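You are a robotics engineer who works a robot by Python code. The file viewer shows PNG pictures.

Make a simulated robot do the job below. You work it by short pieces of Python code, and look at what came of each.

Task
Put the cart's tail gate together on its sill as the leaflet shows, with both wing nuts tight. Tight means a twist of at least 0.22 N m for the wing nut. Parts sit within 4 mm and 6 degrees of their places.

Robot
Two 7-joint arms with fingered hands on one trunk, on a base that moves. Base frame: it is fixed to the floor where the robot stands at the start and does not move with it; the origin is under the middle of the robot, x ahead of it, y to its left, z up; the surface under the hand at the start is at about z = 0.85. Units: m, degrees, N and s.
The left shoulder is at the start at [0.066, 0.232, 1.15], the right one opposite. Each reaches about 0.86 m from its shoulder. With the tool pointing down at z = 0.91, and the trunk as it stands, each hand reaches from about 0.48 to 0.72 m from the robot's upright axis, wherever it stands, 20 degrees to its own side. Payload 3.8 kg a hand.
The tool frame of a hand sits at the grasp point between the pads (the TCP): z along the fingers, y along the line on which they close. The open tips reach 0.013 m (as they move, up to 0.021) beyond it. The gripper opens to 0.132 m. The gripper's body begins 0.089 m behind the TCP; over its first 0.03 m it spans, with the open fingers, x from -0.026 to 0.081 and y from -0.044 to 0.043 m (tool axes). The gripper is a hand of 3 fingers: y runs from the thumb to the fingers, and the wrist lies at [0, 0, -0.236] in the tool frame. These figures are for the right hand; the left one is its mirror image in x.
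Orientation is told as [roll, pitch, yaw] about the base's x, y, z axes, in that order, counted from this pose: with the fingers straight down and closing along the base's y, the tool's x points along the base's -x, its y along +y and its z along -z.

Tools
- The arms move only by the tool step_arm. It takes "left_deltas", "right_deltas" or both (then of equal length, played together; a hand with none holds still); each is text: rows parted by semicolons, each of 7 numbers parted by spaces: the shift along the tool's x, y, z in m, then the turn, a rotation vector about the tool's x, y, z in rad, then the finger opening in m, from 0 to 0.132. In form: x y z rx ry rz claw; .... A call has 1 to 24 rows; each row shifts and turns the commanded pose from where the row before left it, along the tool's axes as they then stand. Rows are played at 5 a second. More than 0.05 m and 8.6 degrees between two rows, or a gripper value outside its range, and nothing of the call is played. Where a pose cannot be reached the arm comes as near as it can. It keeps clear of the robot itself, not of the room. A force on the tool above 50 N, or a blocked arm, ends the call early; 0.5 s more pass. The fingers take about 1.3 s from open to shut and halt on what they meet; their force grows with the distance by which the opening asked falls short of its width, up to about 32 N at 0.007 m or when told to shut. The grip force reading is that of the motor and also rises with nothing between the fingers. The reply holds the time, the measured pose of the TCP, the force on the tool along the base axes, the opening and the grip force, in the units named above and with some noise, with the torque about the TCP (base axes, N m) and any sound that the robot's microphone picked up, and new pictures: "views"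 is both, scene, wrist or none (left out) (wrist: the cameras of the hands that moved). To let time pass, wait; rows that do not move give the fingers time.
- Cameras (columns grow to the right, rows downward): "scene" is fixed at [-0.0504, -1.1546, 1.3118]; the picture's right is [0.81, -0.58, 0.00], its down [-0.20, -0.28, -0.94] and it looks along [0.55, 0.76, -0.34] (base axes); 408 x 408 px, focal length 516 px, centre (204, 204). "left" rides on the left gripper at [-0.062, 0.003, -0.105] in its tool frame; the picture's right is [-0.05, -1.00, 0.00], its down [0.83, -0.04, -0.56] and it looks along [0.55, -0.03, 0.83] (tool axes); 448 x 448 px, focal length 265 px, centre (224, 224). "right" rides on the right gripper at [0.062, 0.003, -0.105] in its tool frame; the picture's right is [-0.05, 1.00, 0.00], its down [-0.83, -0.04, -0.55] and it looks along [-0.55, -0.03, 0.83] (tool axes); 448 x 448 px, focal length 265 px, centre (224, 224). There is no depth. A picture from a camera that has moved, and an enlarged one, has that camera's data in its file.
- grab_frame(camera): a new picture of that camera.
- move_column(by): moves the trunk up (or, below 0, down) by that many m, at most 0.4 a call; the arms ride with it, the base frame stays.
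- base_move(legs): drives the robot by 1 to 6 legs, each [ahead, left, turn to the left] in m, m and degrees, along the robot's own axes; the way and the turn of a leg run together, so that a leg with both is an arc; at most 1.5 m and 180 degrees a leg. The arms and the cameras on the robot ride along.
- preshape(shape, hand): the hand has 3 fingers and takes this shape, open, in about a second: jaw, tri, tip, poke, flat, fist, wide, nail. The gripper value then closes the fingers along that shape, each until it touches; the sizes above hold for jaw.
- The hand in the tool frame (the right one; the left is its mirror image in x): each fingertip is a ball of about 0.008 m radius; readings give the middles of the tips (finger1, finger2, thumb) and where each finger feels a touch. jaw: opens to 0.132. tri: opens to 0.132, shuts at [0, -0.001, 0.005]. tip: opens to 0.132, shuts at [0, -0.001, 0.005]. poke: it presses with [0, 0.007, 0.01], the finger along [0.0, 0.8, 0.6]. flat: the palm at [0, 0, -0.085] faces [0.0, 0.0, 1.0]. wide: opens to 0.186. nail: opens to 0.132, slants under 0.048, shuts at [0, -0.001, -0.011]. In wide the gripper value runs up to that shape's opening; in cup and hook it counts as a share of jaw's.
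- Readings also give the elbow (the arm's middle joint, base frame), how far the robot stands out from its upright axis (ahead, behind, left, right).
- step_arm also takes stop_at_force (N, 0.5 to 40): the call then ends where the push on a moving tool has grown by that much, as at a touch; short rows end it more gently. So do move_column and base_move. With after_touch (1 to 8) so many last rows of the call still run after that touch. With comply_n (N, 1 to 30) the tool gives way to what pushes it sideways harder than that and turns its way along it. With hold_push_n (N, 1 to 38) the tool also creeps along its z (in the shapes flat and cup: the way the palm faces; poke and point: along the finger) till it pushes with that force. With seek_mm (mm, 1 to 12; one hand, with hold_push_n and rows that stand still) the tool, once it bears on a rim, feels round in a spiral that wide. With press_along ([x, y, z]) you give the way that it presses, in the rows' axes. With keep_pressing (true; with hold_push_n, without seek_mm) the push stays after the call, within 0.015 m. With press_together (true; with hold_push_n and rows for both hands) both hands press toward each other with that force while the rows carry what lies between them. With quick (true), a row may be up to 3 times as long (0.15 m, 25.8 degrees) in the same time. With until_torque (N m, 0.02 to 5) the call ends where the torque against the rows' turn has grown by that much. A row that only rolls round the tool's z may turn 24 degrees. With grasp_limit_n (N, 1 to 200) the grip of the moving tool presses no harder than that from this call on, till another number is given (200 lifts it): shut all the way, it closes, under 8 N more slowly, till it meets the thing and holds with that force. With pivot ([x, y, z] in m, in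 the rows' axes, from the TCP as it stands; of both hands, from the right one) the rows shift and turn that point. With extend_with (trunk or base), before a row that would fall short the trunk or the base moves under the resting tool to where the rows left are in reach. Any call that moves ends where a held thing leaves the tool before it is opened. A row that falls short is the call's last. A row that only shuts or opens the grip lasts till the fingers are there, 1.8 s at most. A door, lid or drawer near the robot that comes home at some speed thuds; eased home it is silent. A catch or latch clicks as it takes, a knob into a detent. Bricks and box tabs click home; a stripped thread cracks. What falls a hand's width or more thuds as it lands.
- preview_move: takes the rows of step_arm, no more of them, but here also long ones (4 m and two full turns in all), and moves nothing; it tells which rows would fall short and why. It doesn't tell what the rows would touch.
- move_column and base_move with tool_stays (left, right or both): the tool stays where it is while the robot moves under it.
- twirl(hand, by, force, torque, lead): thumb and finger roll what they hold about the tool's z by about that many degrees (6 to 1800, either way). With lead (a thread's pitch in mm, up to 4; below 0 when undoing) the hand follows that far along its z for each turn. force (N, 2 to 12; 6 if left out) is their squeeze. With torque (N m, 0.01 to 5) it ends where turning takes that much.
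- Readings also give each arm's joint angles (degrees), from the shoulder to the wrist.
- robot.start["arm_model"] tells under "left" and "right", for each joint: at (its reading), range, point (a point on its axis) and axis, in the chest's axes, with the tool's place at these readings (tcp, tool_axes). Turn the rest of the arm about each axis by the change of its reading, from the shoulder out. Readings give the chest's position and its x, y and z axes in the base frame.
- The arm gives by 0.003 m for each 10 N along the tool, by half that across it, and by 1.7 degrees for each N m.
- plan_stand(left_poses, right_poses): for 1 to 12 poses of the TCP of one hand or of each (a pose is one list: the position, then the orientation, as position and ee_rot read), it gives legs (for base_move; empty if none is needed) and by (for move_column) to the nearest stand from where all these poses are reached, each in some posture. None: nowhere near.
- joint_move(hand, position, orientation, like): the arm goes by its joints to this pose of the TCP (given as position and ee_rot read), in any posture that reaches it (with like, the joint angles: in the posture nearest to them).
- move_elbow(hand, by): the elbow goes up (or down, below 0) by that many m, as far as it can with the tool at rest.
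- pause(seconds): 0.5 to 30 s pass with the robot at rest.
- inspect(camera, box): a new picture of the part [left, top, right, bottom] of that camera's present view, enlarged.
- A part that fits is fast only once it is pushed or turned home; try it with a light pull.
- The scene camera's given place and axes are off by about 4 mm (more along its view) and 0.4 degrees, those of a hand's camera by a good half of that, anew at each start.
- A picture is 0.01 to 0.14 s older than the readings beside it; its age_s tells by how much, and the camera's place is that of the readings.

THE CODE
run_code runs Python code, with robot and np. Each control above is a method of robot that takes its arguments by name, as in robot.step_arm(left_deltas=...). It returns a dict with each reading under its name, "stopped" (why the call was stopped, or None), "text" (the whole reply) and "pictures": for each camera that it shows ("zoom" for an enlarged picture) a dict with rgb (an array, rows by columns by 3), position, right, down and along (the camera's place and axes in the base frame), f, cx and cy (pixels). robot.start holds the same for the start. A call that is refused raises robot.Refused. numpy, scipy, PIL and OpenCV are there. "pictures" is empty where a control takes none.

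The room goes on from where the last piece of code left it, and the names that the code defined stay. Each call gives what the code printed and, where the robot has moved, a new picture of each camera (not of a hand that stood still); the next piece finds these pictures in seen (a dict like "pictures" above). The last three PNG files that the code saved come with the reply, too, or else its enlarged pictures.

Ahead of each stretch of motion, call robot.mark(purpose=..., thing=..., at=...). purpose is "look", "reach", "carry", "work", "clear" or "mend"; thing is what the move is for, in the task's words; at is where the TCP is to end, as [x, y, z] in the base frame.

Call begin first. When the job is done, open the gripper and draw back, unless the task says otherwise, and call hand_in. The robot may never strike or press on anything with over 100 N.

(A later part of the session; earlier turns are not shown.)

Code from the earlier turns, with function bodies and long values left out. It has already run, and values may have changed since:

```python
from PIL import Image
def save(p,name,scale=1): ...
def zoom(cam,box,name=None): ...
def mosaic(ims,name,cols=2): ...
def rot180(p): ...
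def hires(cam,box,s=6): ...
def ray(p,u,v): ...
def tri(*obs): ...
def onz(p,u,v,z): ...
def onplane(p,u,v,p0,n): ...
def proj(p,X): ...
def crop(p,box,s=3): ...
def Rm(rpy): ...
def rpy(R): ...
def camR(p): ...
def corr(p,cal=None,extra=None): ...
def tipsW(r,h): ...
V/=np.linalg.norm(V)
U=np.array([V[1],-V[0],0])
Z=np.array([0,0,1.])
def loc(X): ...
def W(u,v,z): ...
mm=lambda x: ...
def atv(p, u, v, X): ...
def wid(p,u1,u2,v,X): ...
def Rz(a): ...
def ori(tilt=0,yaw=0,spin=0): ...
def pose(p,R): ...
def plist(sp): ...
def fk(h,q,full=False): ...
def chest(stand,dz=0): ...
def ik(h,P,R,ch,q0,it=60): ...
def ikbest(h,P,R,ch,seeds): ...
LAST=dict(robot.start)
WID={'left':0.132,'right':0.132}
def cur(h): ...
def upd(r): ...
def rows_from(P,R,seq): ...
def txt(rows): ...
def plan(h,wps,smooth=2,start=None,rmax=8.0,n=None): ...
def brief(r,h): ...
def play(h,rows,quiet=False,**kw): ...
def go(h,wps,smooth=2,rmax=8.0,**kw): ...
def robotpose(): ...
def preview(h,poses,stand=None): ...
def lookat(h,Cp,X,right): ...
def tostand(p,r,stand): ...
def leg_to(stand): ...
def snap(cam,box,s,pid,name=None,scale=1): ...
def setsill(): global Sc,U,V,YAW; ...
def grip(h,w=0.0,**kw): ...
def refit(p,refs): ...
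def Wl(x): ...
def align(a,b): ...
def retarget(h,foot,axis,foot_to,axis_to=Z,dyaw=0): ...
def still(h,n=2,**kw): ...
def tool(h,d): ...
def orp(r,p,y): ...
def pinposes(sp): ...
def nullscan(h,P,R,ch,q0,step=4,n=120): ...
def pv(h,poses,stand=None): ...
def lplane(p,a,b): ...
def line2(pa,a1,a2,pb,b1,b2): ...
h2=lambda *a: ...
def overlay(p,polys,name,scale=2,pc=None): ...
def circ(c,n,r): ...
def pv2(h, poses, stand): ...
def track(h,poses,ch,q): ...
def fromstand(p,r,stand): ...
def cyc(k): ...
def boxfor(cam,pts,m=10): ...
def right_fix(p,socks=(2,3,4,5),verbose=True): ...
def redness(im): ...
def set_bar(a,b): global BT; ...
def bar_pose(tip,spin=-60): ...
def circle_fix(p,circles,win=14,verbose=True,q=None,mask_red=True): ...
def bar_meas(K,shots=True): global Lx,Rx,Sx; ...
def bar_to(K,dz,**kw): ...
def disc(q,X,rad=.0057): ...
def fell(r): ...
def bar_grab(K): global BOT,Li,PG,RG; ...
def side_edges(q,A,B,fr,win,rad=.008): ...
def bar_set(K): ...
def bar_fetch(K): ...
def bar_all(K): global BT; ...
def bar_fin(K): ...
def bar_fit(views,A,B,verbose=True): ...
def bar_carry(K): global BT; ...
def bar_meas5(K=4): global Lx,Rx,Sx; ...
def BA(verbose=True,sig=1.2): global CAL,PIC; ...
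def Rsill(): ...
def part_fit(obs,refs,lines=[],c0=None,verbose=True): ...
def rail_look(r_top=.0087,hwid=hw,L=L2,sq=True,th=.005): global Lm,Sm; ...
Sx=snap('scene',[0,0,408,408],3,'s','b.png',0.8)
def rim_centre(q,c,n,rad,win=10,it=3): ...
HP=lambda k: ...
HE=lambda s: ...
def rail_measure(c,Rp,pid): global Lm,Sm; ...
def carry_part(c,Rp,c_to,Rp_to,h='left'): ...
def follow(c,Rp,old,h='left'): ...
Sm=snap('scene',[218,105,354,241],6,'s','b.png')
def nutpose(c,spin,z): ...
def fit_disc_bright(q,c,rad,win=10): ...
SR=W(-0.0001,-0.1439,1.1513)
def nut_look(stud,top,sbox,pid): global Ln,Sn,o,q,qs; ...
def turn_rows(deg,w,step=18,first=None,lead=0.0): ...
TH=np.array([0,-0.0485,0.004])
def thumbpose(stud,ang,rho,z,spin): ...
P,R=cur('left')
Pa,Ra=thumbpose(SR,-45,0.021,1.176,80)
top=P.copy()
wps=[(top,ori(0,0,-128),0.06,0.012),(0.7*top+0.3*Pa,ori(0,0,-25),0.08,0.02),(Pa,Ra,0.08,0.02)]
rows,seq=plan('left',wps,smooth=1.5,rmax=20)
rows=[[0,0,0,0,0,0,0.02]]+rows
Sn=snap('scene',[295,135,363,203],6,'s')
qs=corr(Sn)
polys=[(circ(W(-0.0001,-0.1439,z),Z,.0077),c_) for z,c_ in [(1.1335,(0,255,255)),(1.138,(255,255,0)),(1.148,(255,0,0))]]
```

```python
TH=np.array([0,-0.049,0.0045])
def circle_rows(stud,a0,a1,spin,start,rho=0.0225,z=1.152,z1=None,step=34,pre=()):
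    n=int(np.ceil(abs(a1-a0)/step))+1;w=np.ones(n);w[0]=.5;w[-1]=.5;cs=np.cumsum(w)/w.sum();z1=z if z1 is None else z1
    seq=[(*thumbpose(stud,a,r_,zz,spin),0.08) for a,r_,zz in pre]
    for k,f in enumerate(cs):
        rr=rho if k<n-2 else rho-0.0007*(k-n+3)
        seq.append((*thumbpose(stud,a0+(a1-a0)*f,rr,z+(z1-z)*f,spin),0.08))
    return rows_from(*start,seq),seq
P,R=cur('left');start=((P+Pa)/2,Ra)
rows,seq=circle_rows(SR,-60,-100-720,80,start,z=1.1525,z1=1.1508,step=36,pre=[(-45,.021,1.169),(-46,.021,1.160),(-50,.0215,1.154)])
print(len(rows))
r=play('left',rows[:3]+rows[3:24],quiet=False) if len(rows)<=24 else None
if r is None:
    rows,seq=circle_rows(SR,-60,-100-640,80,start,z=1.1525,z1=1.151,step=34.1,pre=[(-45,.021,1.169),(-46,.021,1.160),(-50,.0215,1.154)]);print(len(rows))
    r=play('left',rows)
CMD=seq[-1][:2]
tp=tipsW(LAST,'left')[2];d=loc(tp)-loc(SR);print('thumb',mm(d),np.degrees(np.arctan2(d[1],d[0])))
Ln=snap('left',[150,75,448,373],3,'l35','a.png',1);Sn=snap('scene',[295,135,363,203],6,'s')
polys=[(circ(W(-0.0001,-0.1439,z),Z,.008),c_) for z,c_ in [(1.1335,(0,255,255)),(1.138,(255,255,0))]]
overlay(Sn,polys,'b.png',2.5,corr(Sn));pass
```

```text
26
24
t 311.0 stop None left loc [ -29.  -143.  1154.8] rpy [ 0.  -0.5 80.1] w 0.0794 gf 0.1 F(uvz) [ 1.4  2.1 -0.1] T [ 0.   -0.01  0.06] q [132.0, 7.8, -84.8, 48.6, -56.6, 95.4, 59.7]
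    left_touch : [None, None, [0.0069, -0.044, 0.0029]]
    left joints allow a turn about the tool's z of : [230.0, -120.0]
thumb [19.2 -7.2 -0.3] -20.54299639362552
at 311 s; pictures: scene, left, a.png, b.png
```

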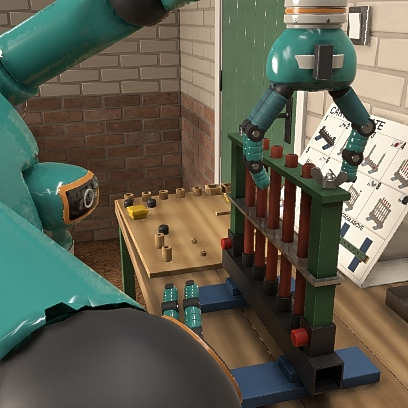

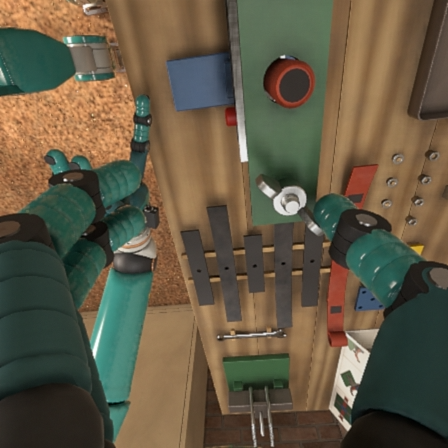

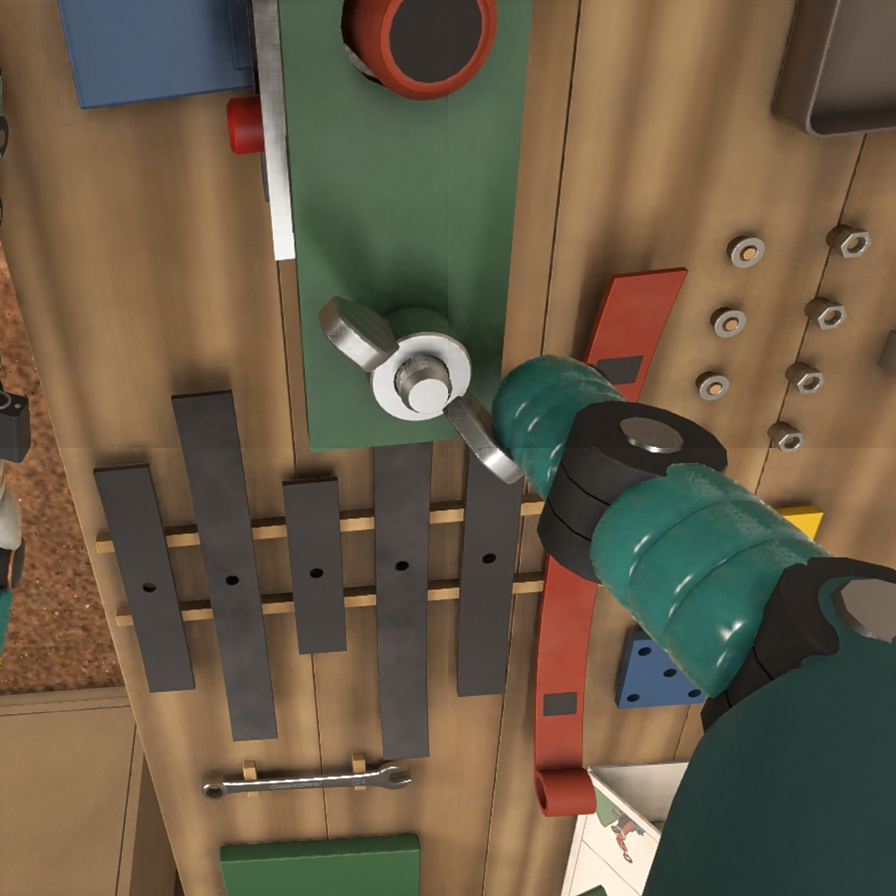

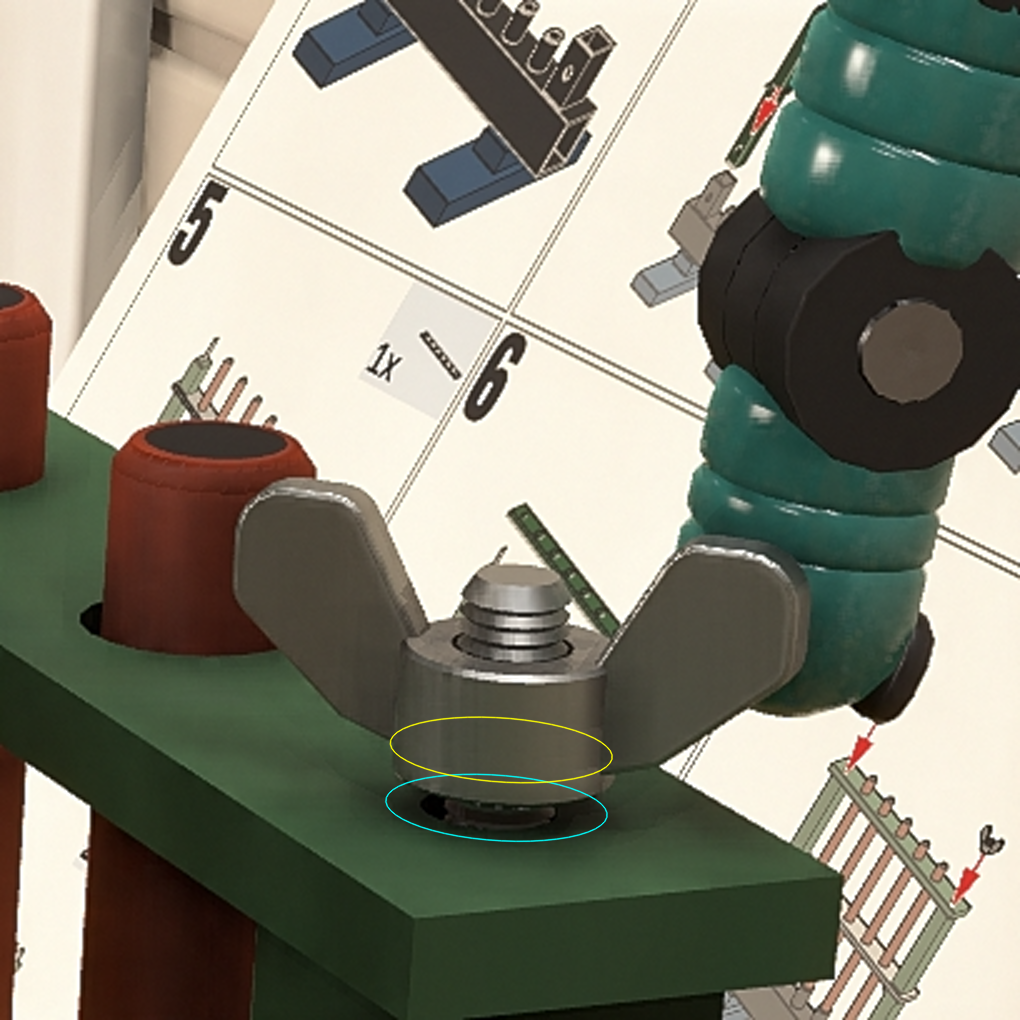

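```python
Sprev=Sn
rows,seq=circle_rows(SR,-740,-740-540,80,CMD,z=1.151,z1=1.1495,step=34)
r=play('left',rows);CMD=seq[-1][:2]
tp=tipsW(LAST,'left')[2];d=loc(tp)-loc(SR);print('thumb',mm(d),np.degrees(np.arctan2(d[1],d[0])))
Ln=snap('left',[150,75,448,373],3,'l36','a.png',1);Sn=snap('scene',[295,135,363,203],6,'s','b.png',2.5)
```

```text
t 314.8 stop None left loc [ -70.  -128.4 1151.7] rpy [ 0.  -0.4 80. ] w 0.0764 gf 0.0 F(uvz) [-1.1 -0.6  0.1] T [-0.01 -0.04 -0.04] q [133.4, 15.0, -84.6, 65.8, -54.6, 90.4, 68.6]
    left_touch : [None, None, [-0.0054, -0.0525, 0.0024]]
    left joints allow a turn about the tool's z of : [240.0, -140.0]
thumb [-26.    7.6  -3.5] 163.72851638668908
at 315 s; pictures: scene, left, a.png, b.png
```

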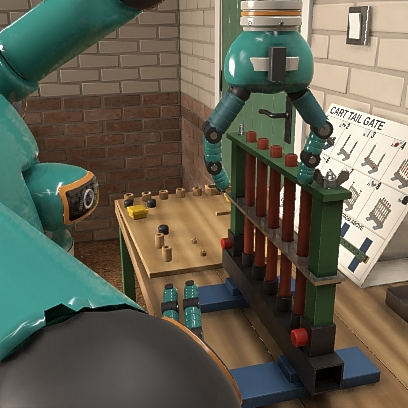

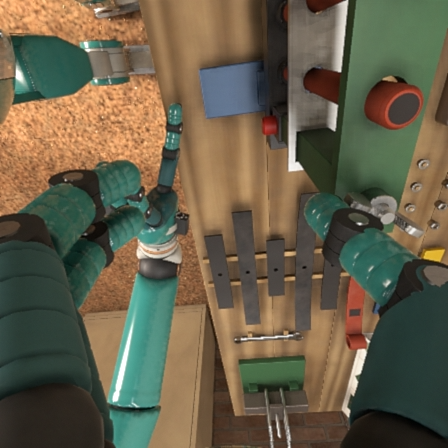

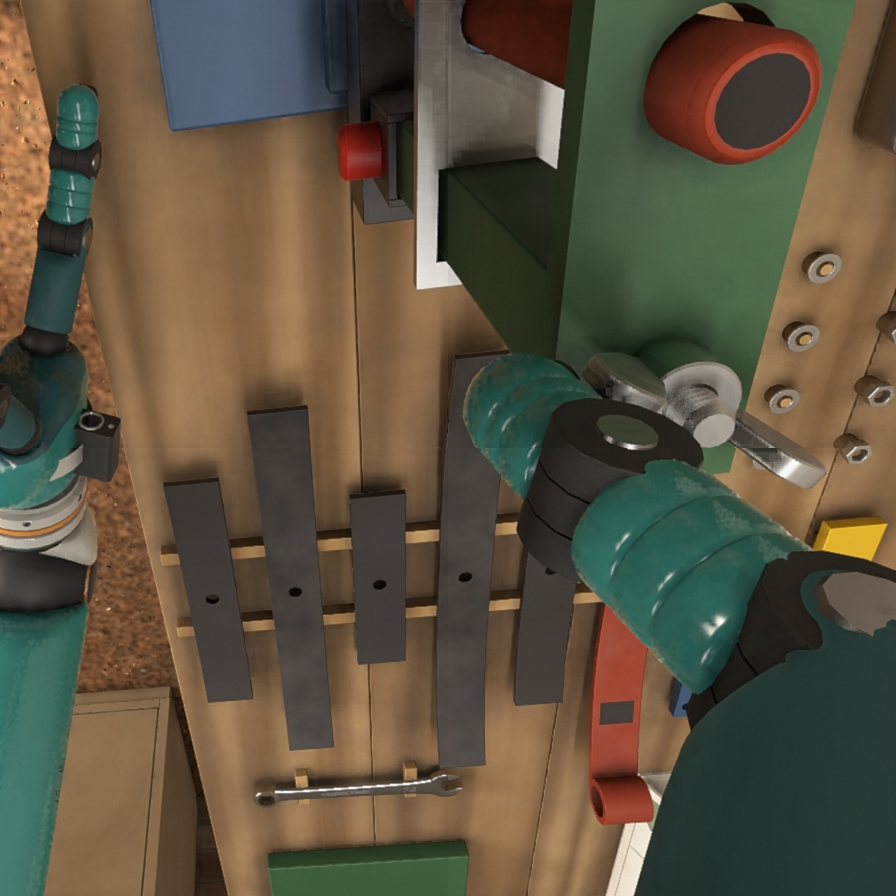

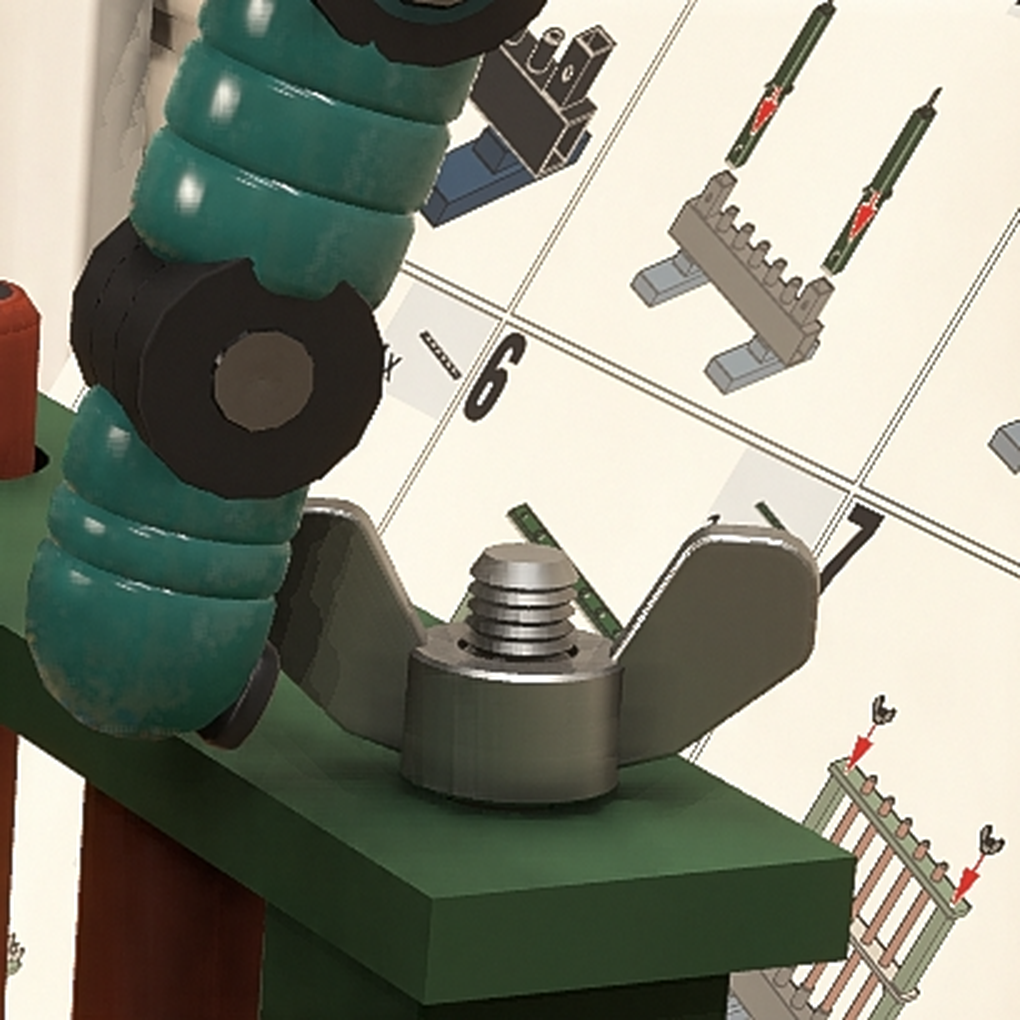

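```python
Sy=snap('scene',[0,0,408,408],3,'s')
a=Sx['rgb'].astype(float);b=Sy['rgb'].astype(float)
M=np.stack([a.mean(2),b.mean(2),b.mean(2)],-1).clip(0,255).astype(np.uint8)
Image.fromarray(M[330:1224,560:1224]).resize((996,1341),Image.BICUBIC).save('a.png')
save(Sy,'b.png',0.85)
Rr=snap('right',[0,0,448,448],2,'r30','c.png')
```

```text
at 315 s; pictures: a.png, b.png, c.png
```

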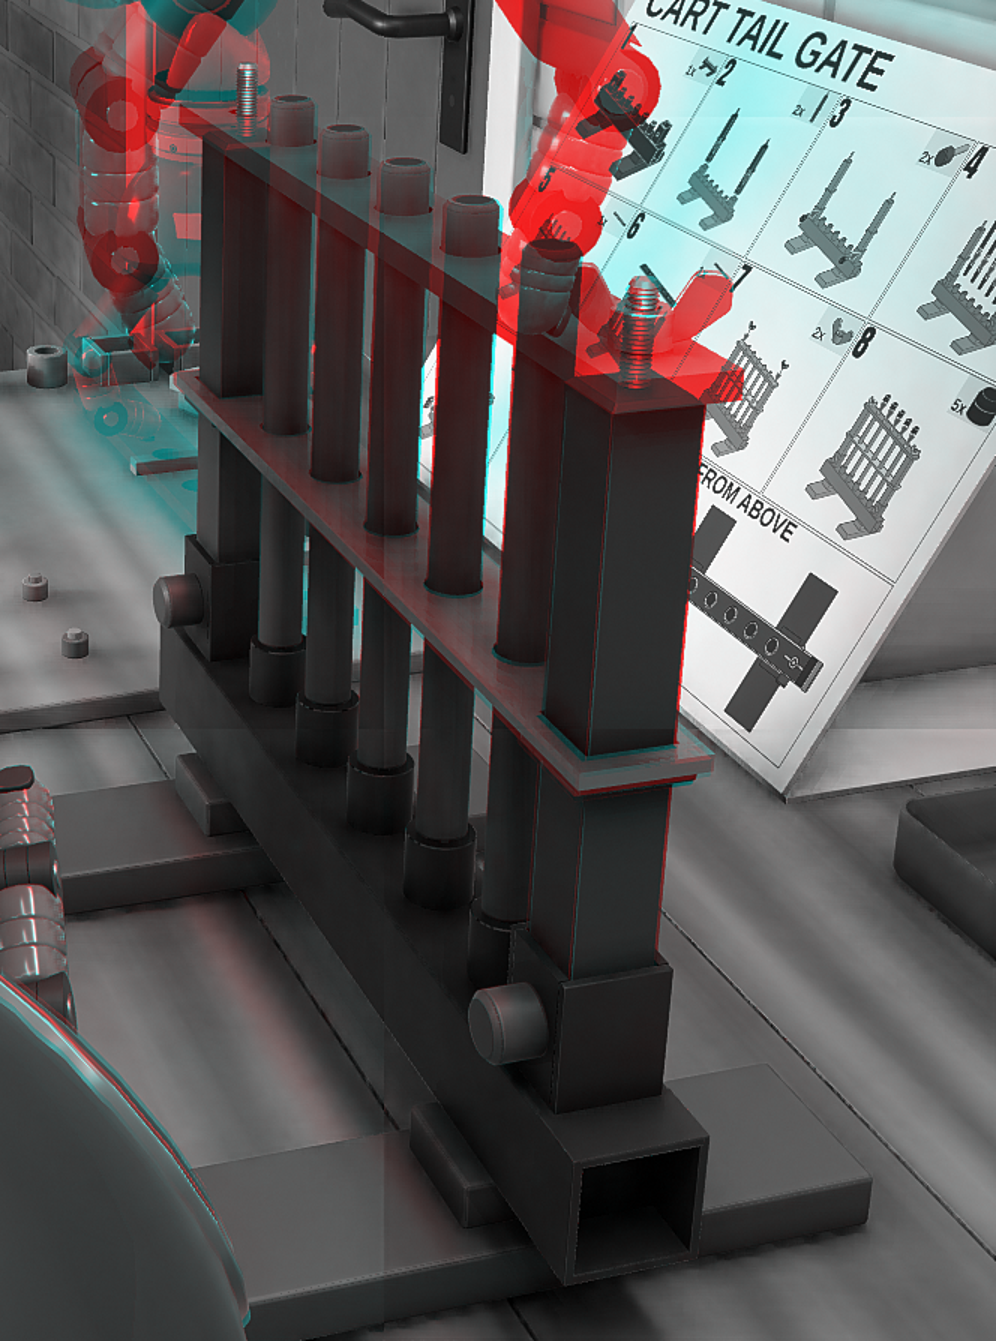

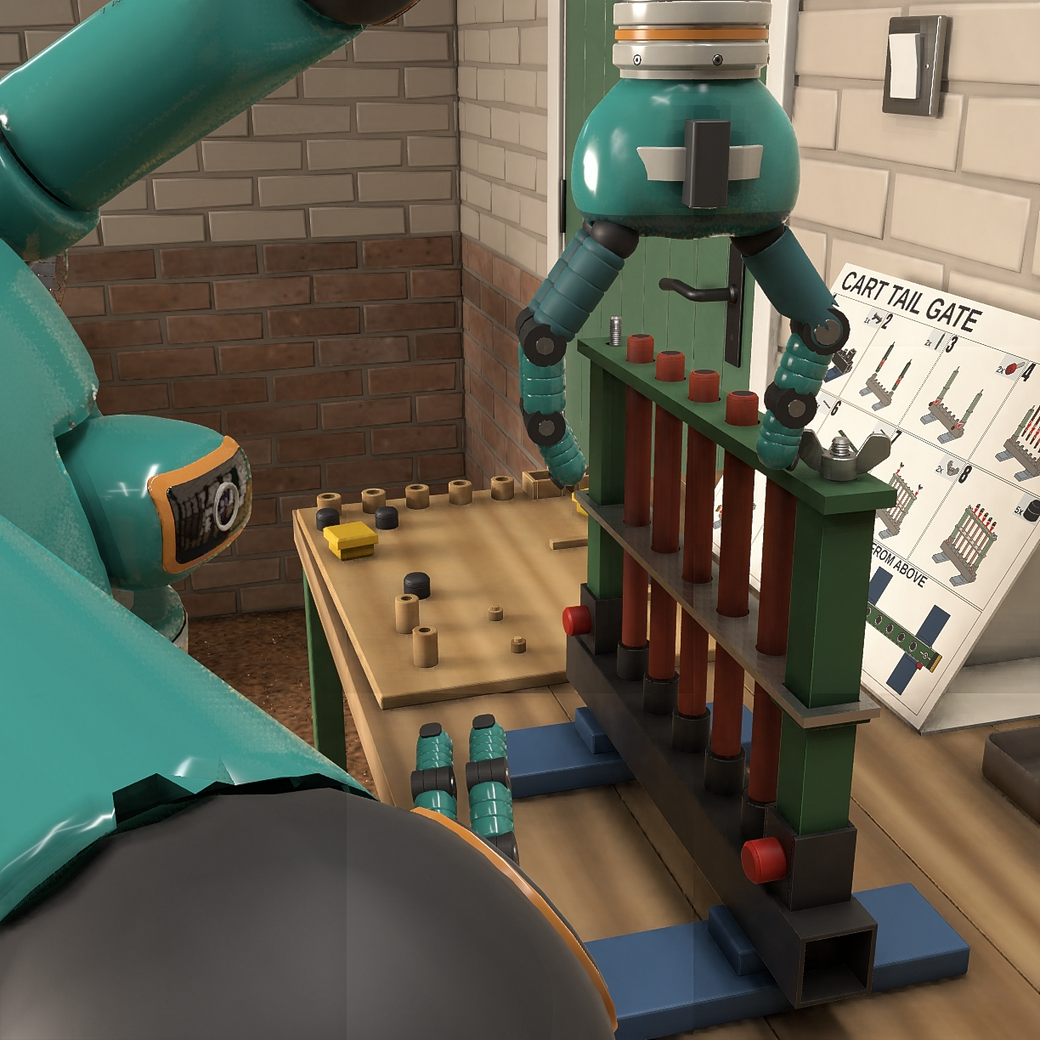

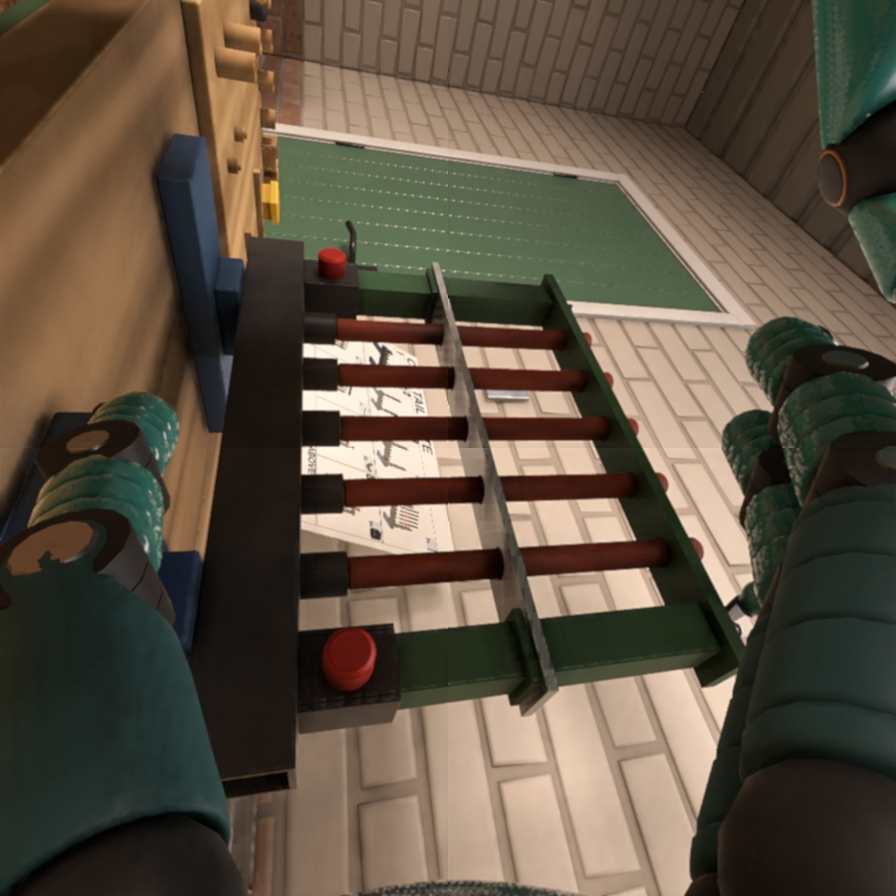

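```python
box=(860,800,1060,1080)
mosaic([crop(Sx,box,4),crop(Sy,box,4)],'a.png')
box=(660,360,860,720)
mosaic([crop(Sx,box,3),crop(Sy,box,3)],'b.png')
Sz=snap('scene',[218,105,354,241],6,'s');
mosaic([Sm['rgb'],Sz['rgb']],'c.png')
```

```text
at 315 s; pictures: a.png, b.png, c.png
```

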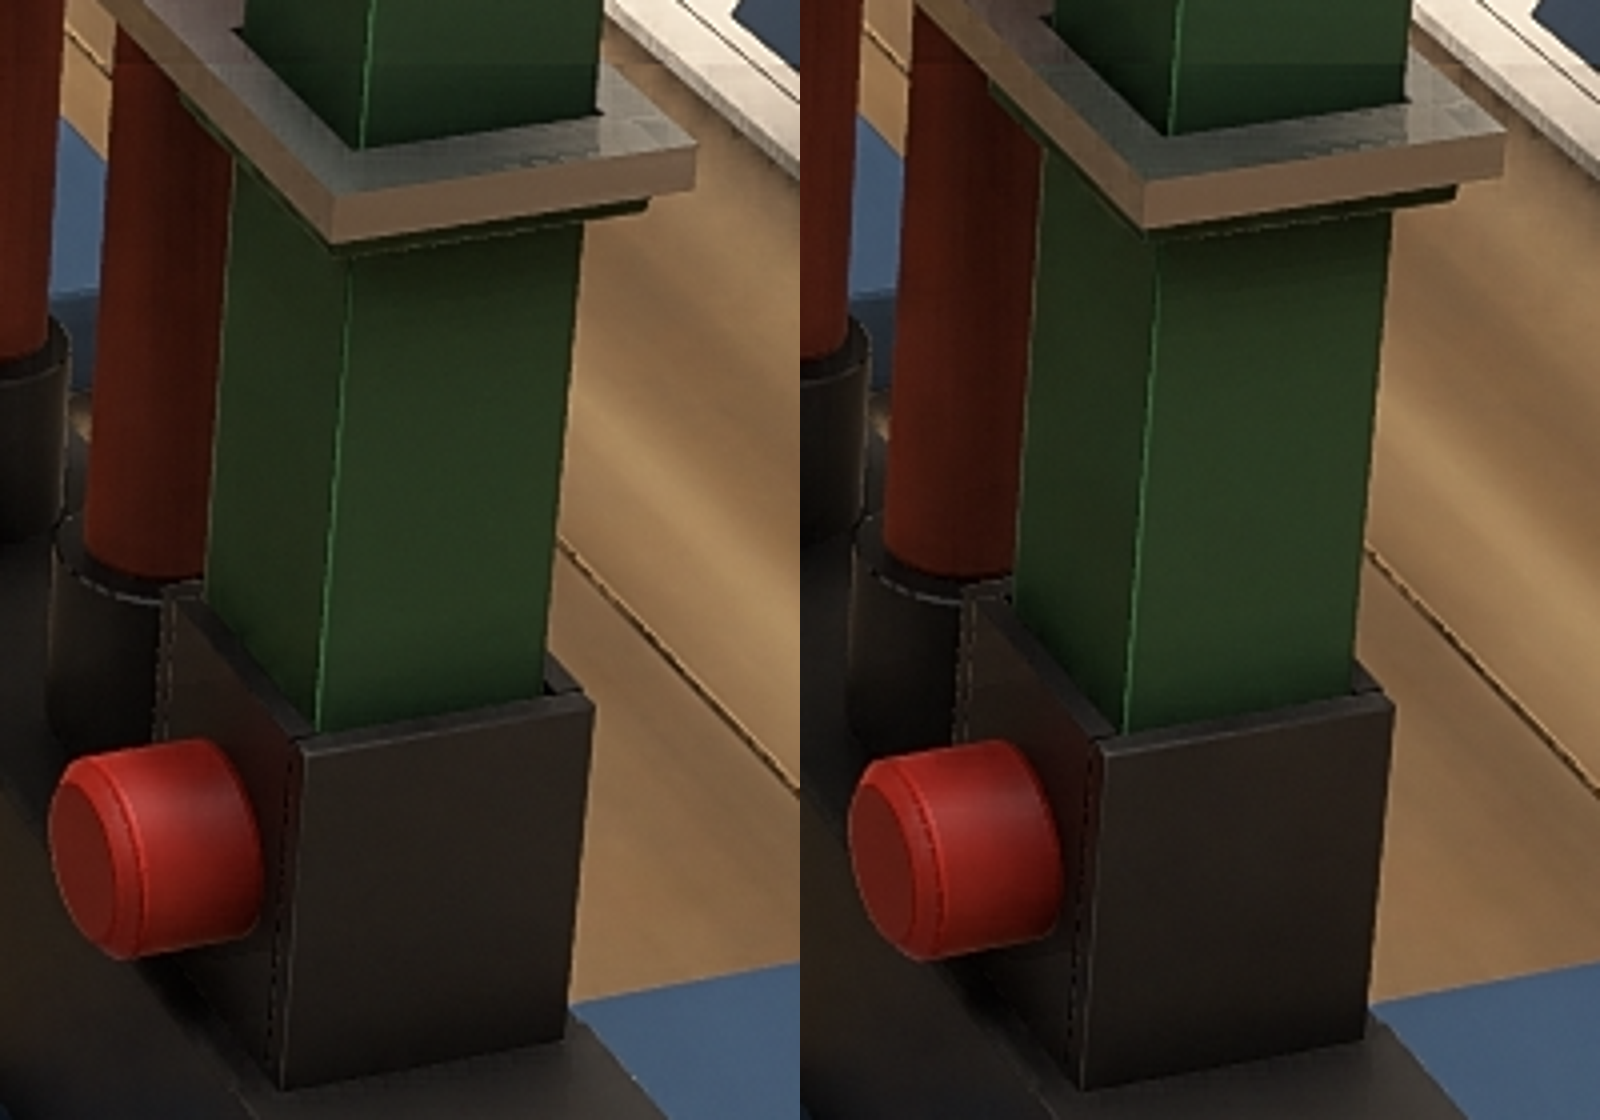

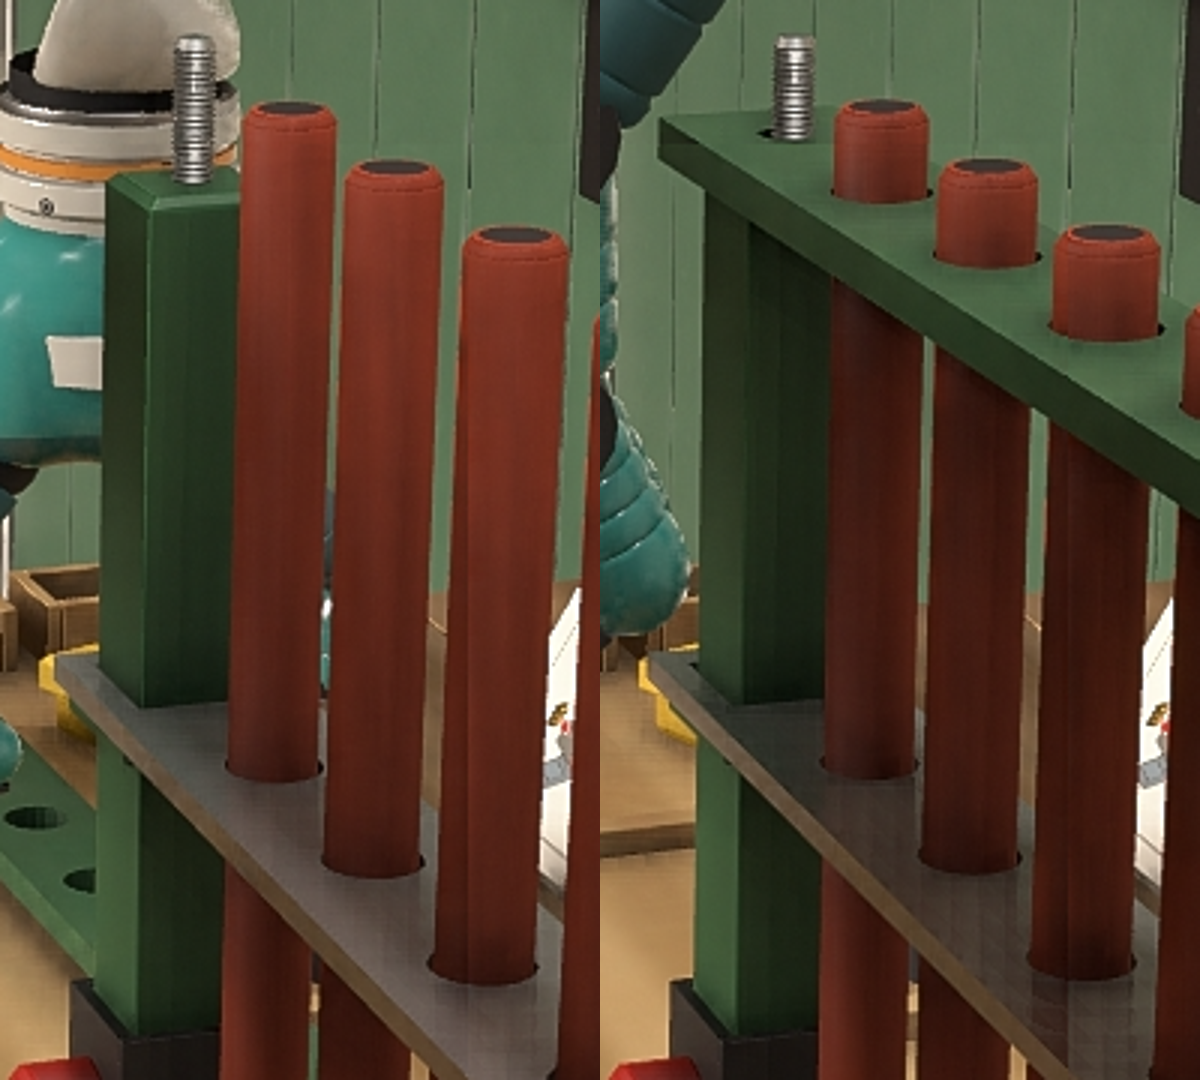

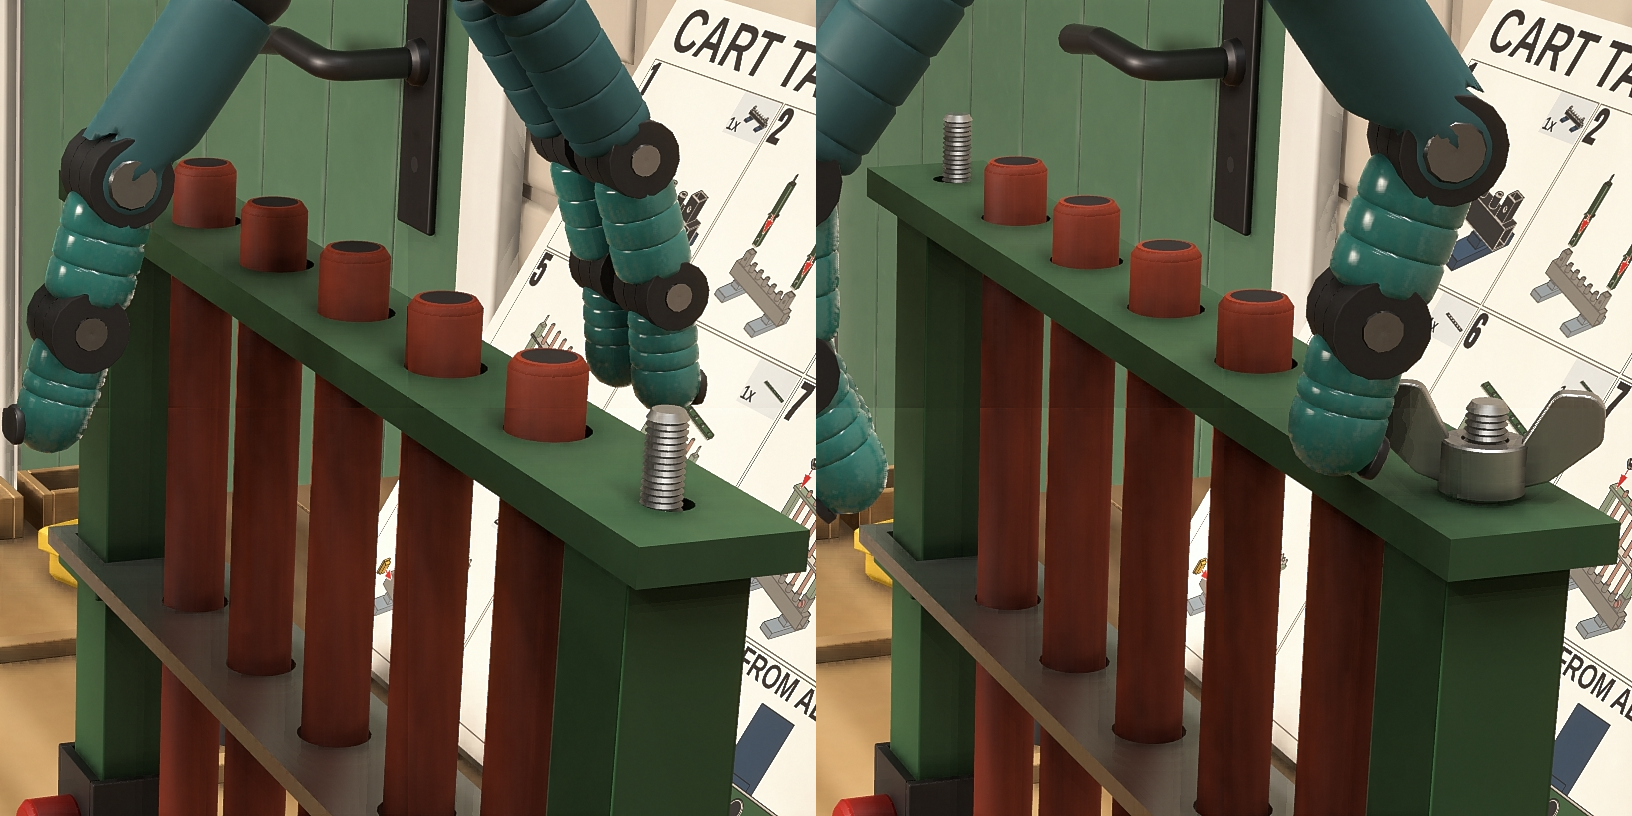

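```python
SR2=W(0.0006,-0.1442,1.1527)
q=corr(Ln);a=onz(q,800,470,1.157);b=onz(q,598,372,1.157);d=loc(a)-loc(b);print('wing',np.degrees(np.arctan2(d[1],d[0])))
rows,seq=circle_rows(SR2,160,28,80,CMD,rho=0.0215,z=1.1525,z1=1.153,step=27)
r=play('left',rows);CMD=seq[-1][:2]
tp=tipsW(LAST,'left')[2];d=loc(tp)-loc(SR2);print('thumb',mm(d),np.degrees(np.arctan2(d[1],d[0])))
Ln=snap('left',[150,75,448,373],3,'l37','a.png',1);Sn=snap('scene',[295,135,363,203],6,'s','b.png',2.5)
```

```text
wing -32.731221222140896
t 316.5 stop None left loc [ -32.7 -127.8 1157.7] rpy [ 0.1 -0.5 80.2] w 0.0808 gf 0.0 F(uvz) [-2.3  3.2  0.3] T [0.01 0.03 0.07] q [132.1, 11.8, -85.5, 54.4, -55.8, 94.2, 61.3]
    left_touch : [None, None, [0.008, -0.0529, 0.0033]]
    left joints allow a turn about the tool's z of : [240.0, -140.0]
thumb [15.5  8.1  0.5] 27.687253683283163
at 317 s; pictures: scene, left, a.png, b.png
```

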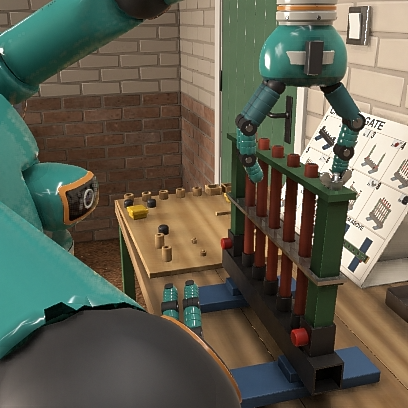

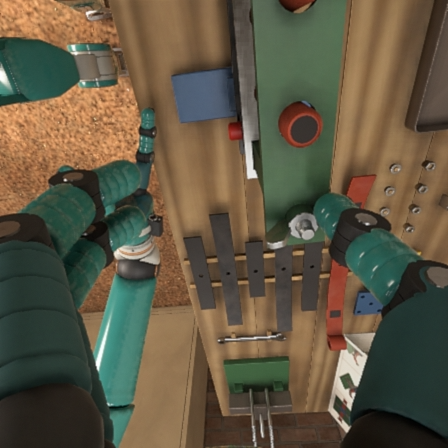

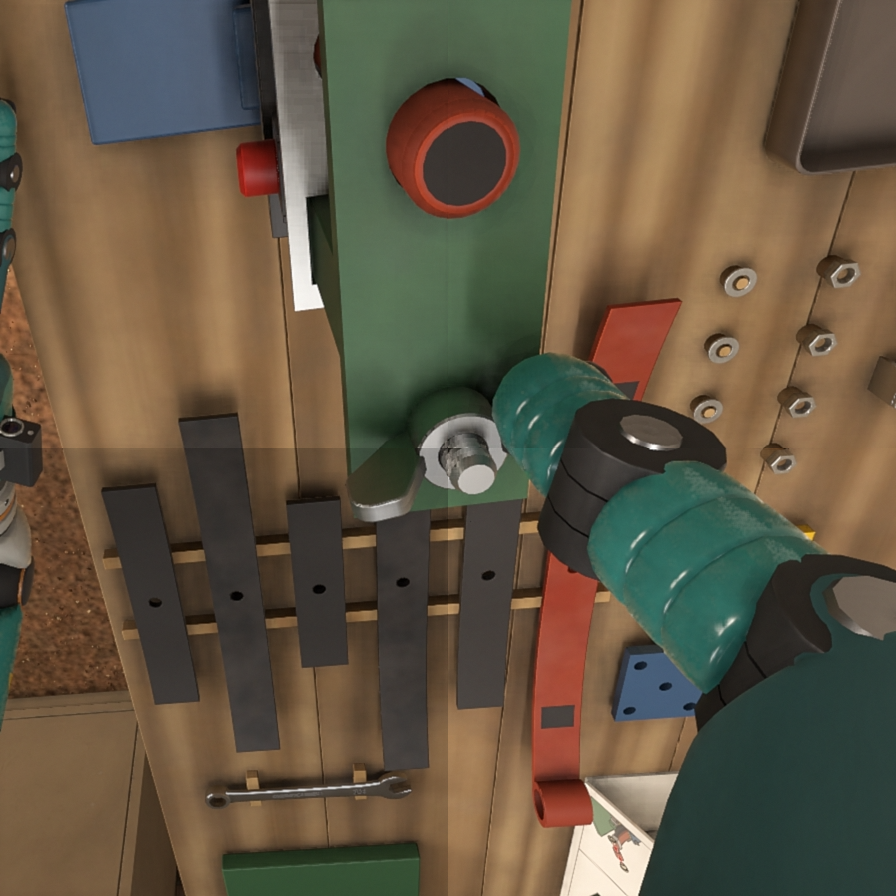

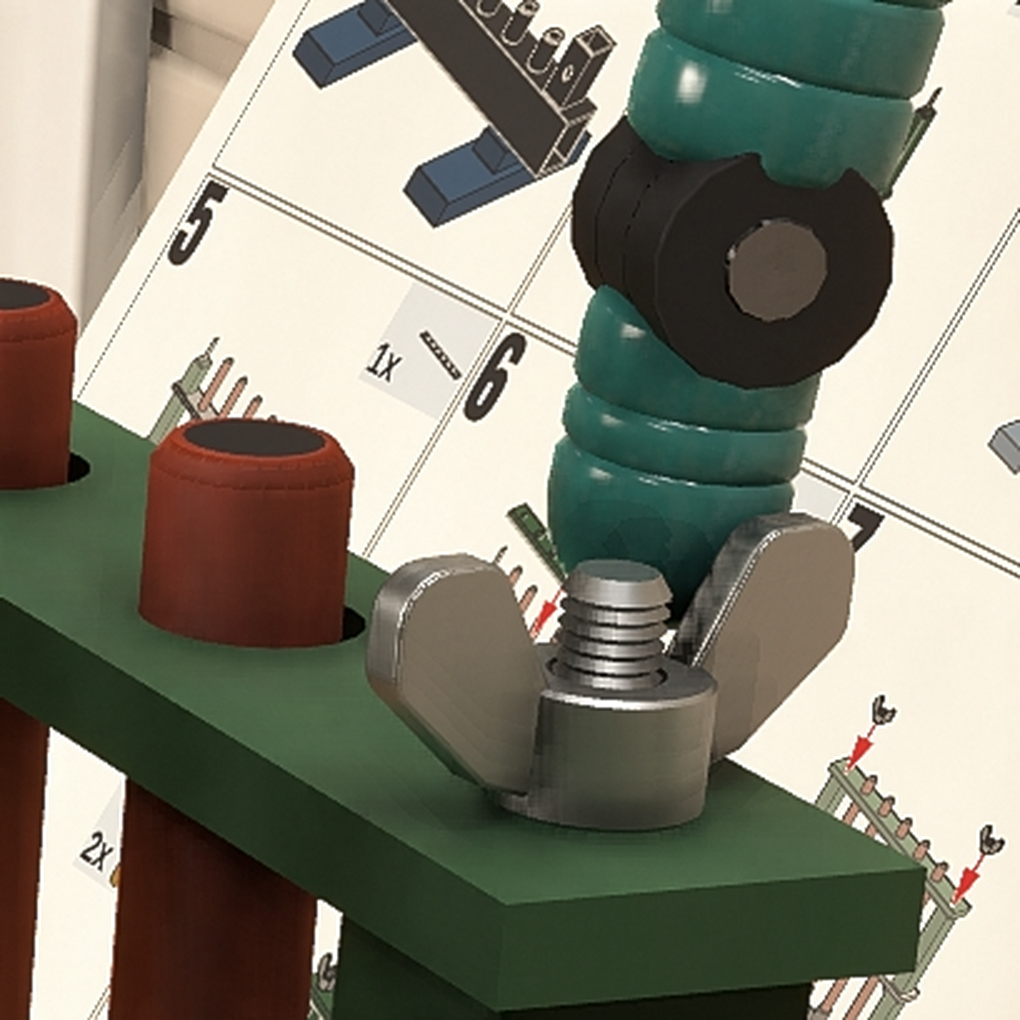

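```python
Sy2=snap('scene',[0,0,408,408],3,'s')
a=Sx['rgb'].astype(float);b=Sy2['rgb'].astype(float)
M=np.stack([a.mean(2),b.mean(2),b.mean(2)],-1).clip(0,255)
M=(255*(M/255)**.6).astype(np.uint8)
Image.fromarray(M[330:1224,560:1224]).resize((996,1341),Image.BICUBIC).save('a.png')
box=(860,800,1060,1080)
mosaic([crop(Sx,box,4),crop(Sy2,box,4)],'b.png')
```

```text
at 317 s; pictures: a.png, b.png
```

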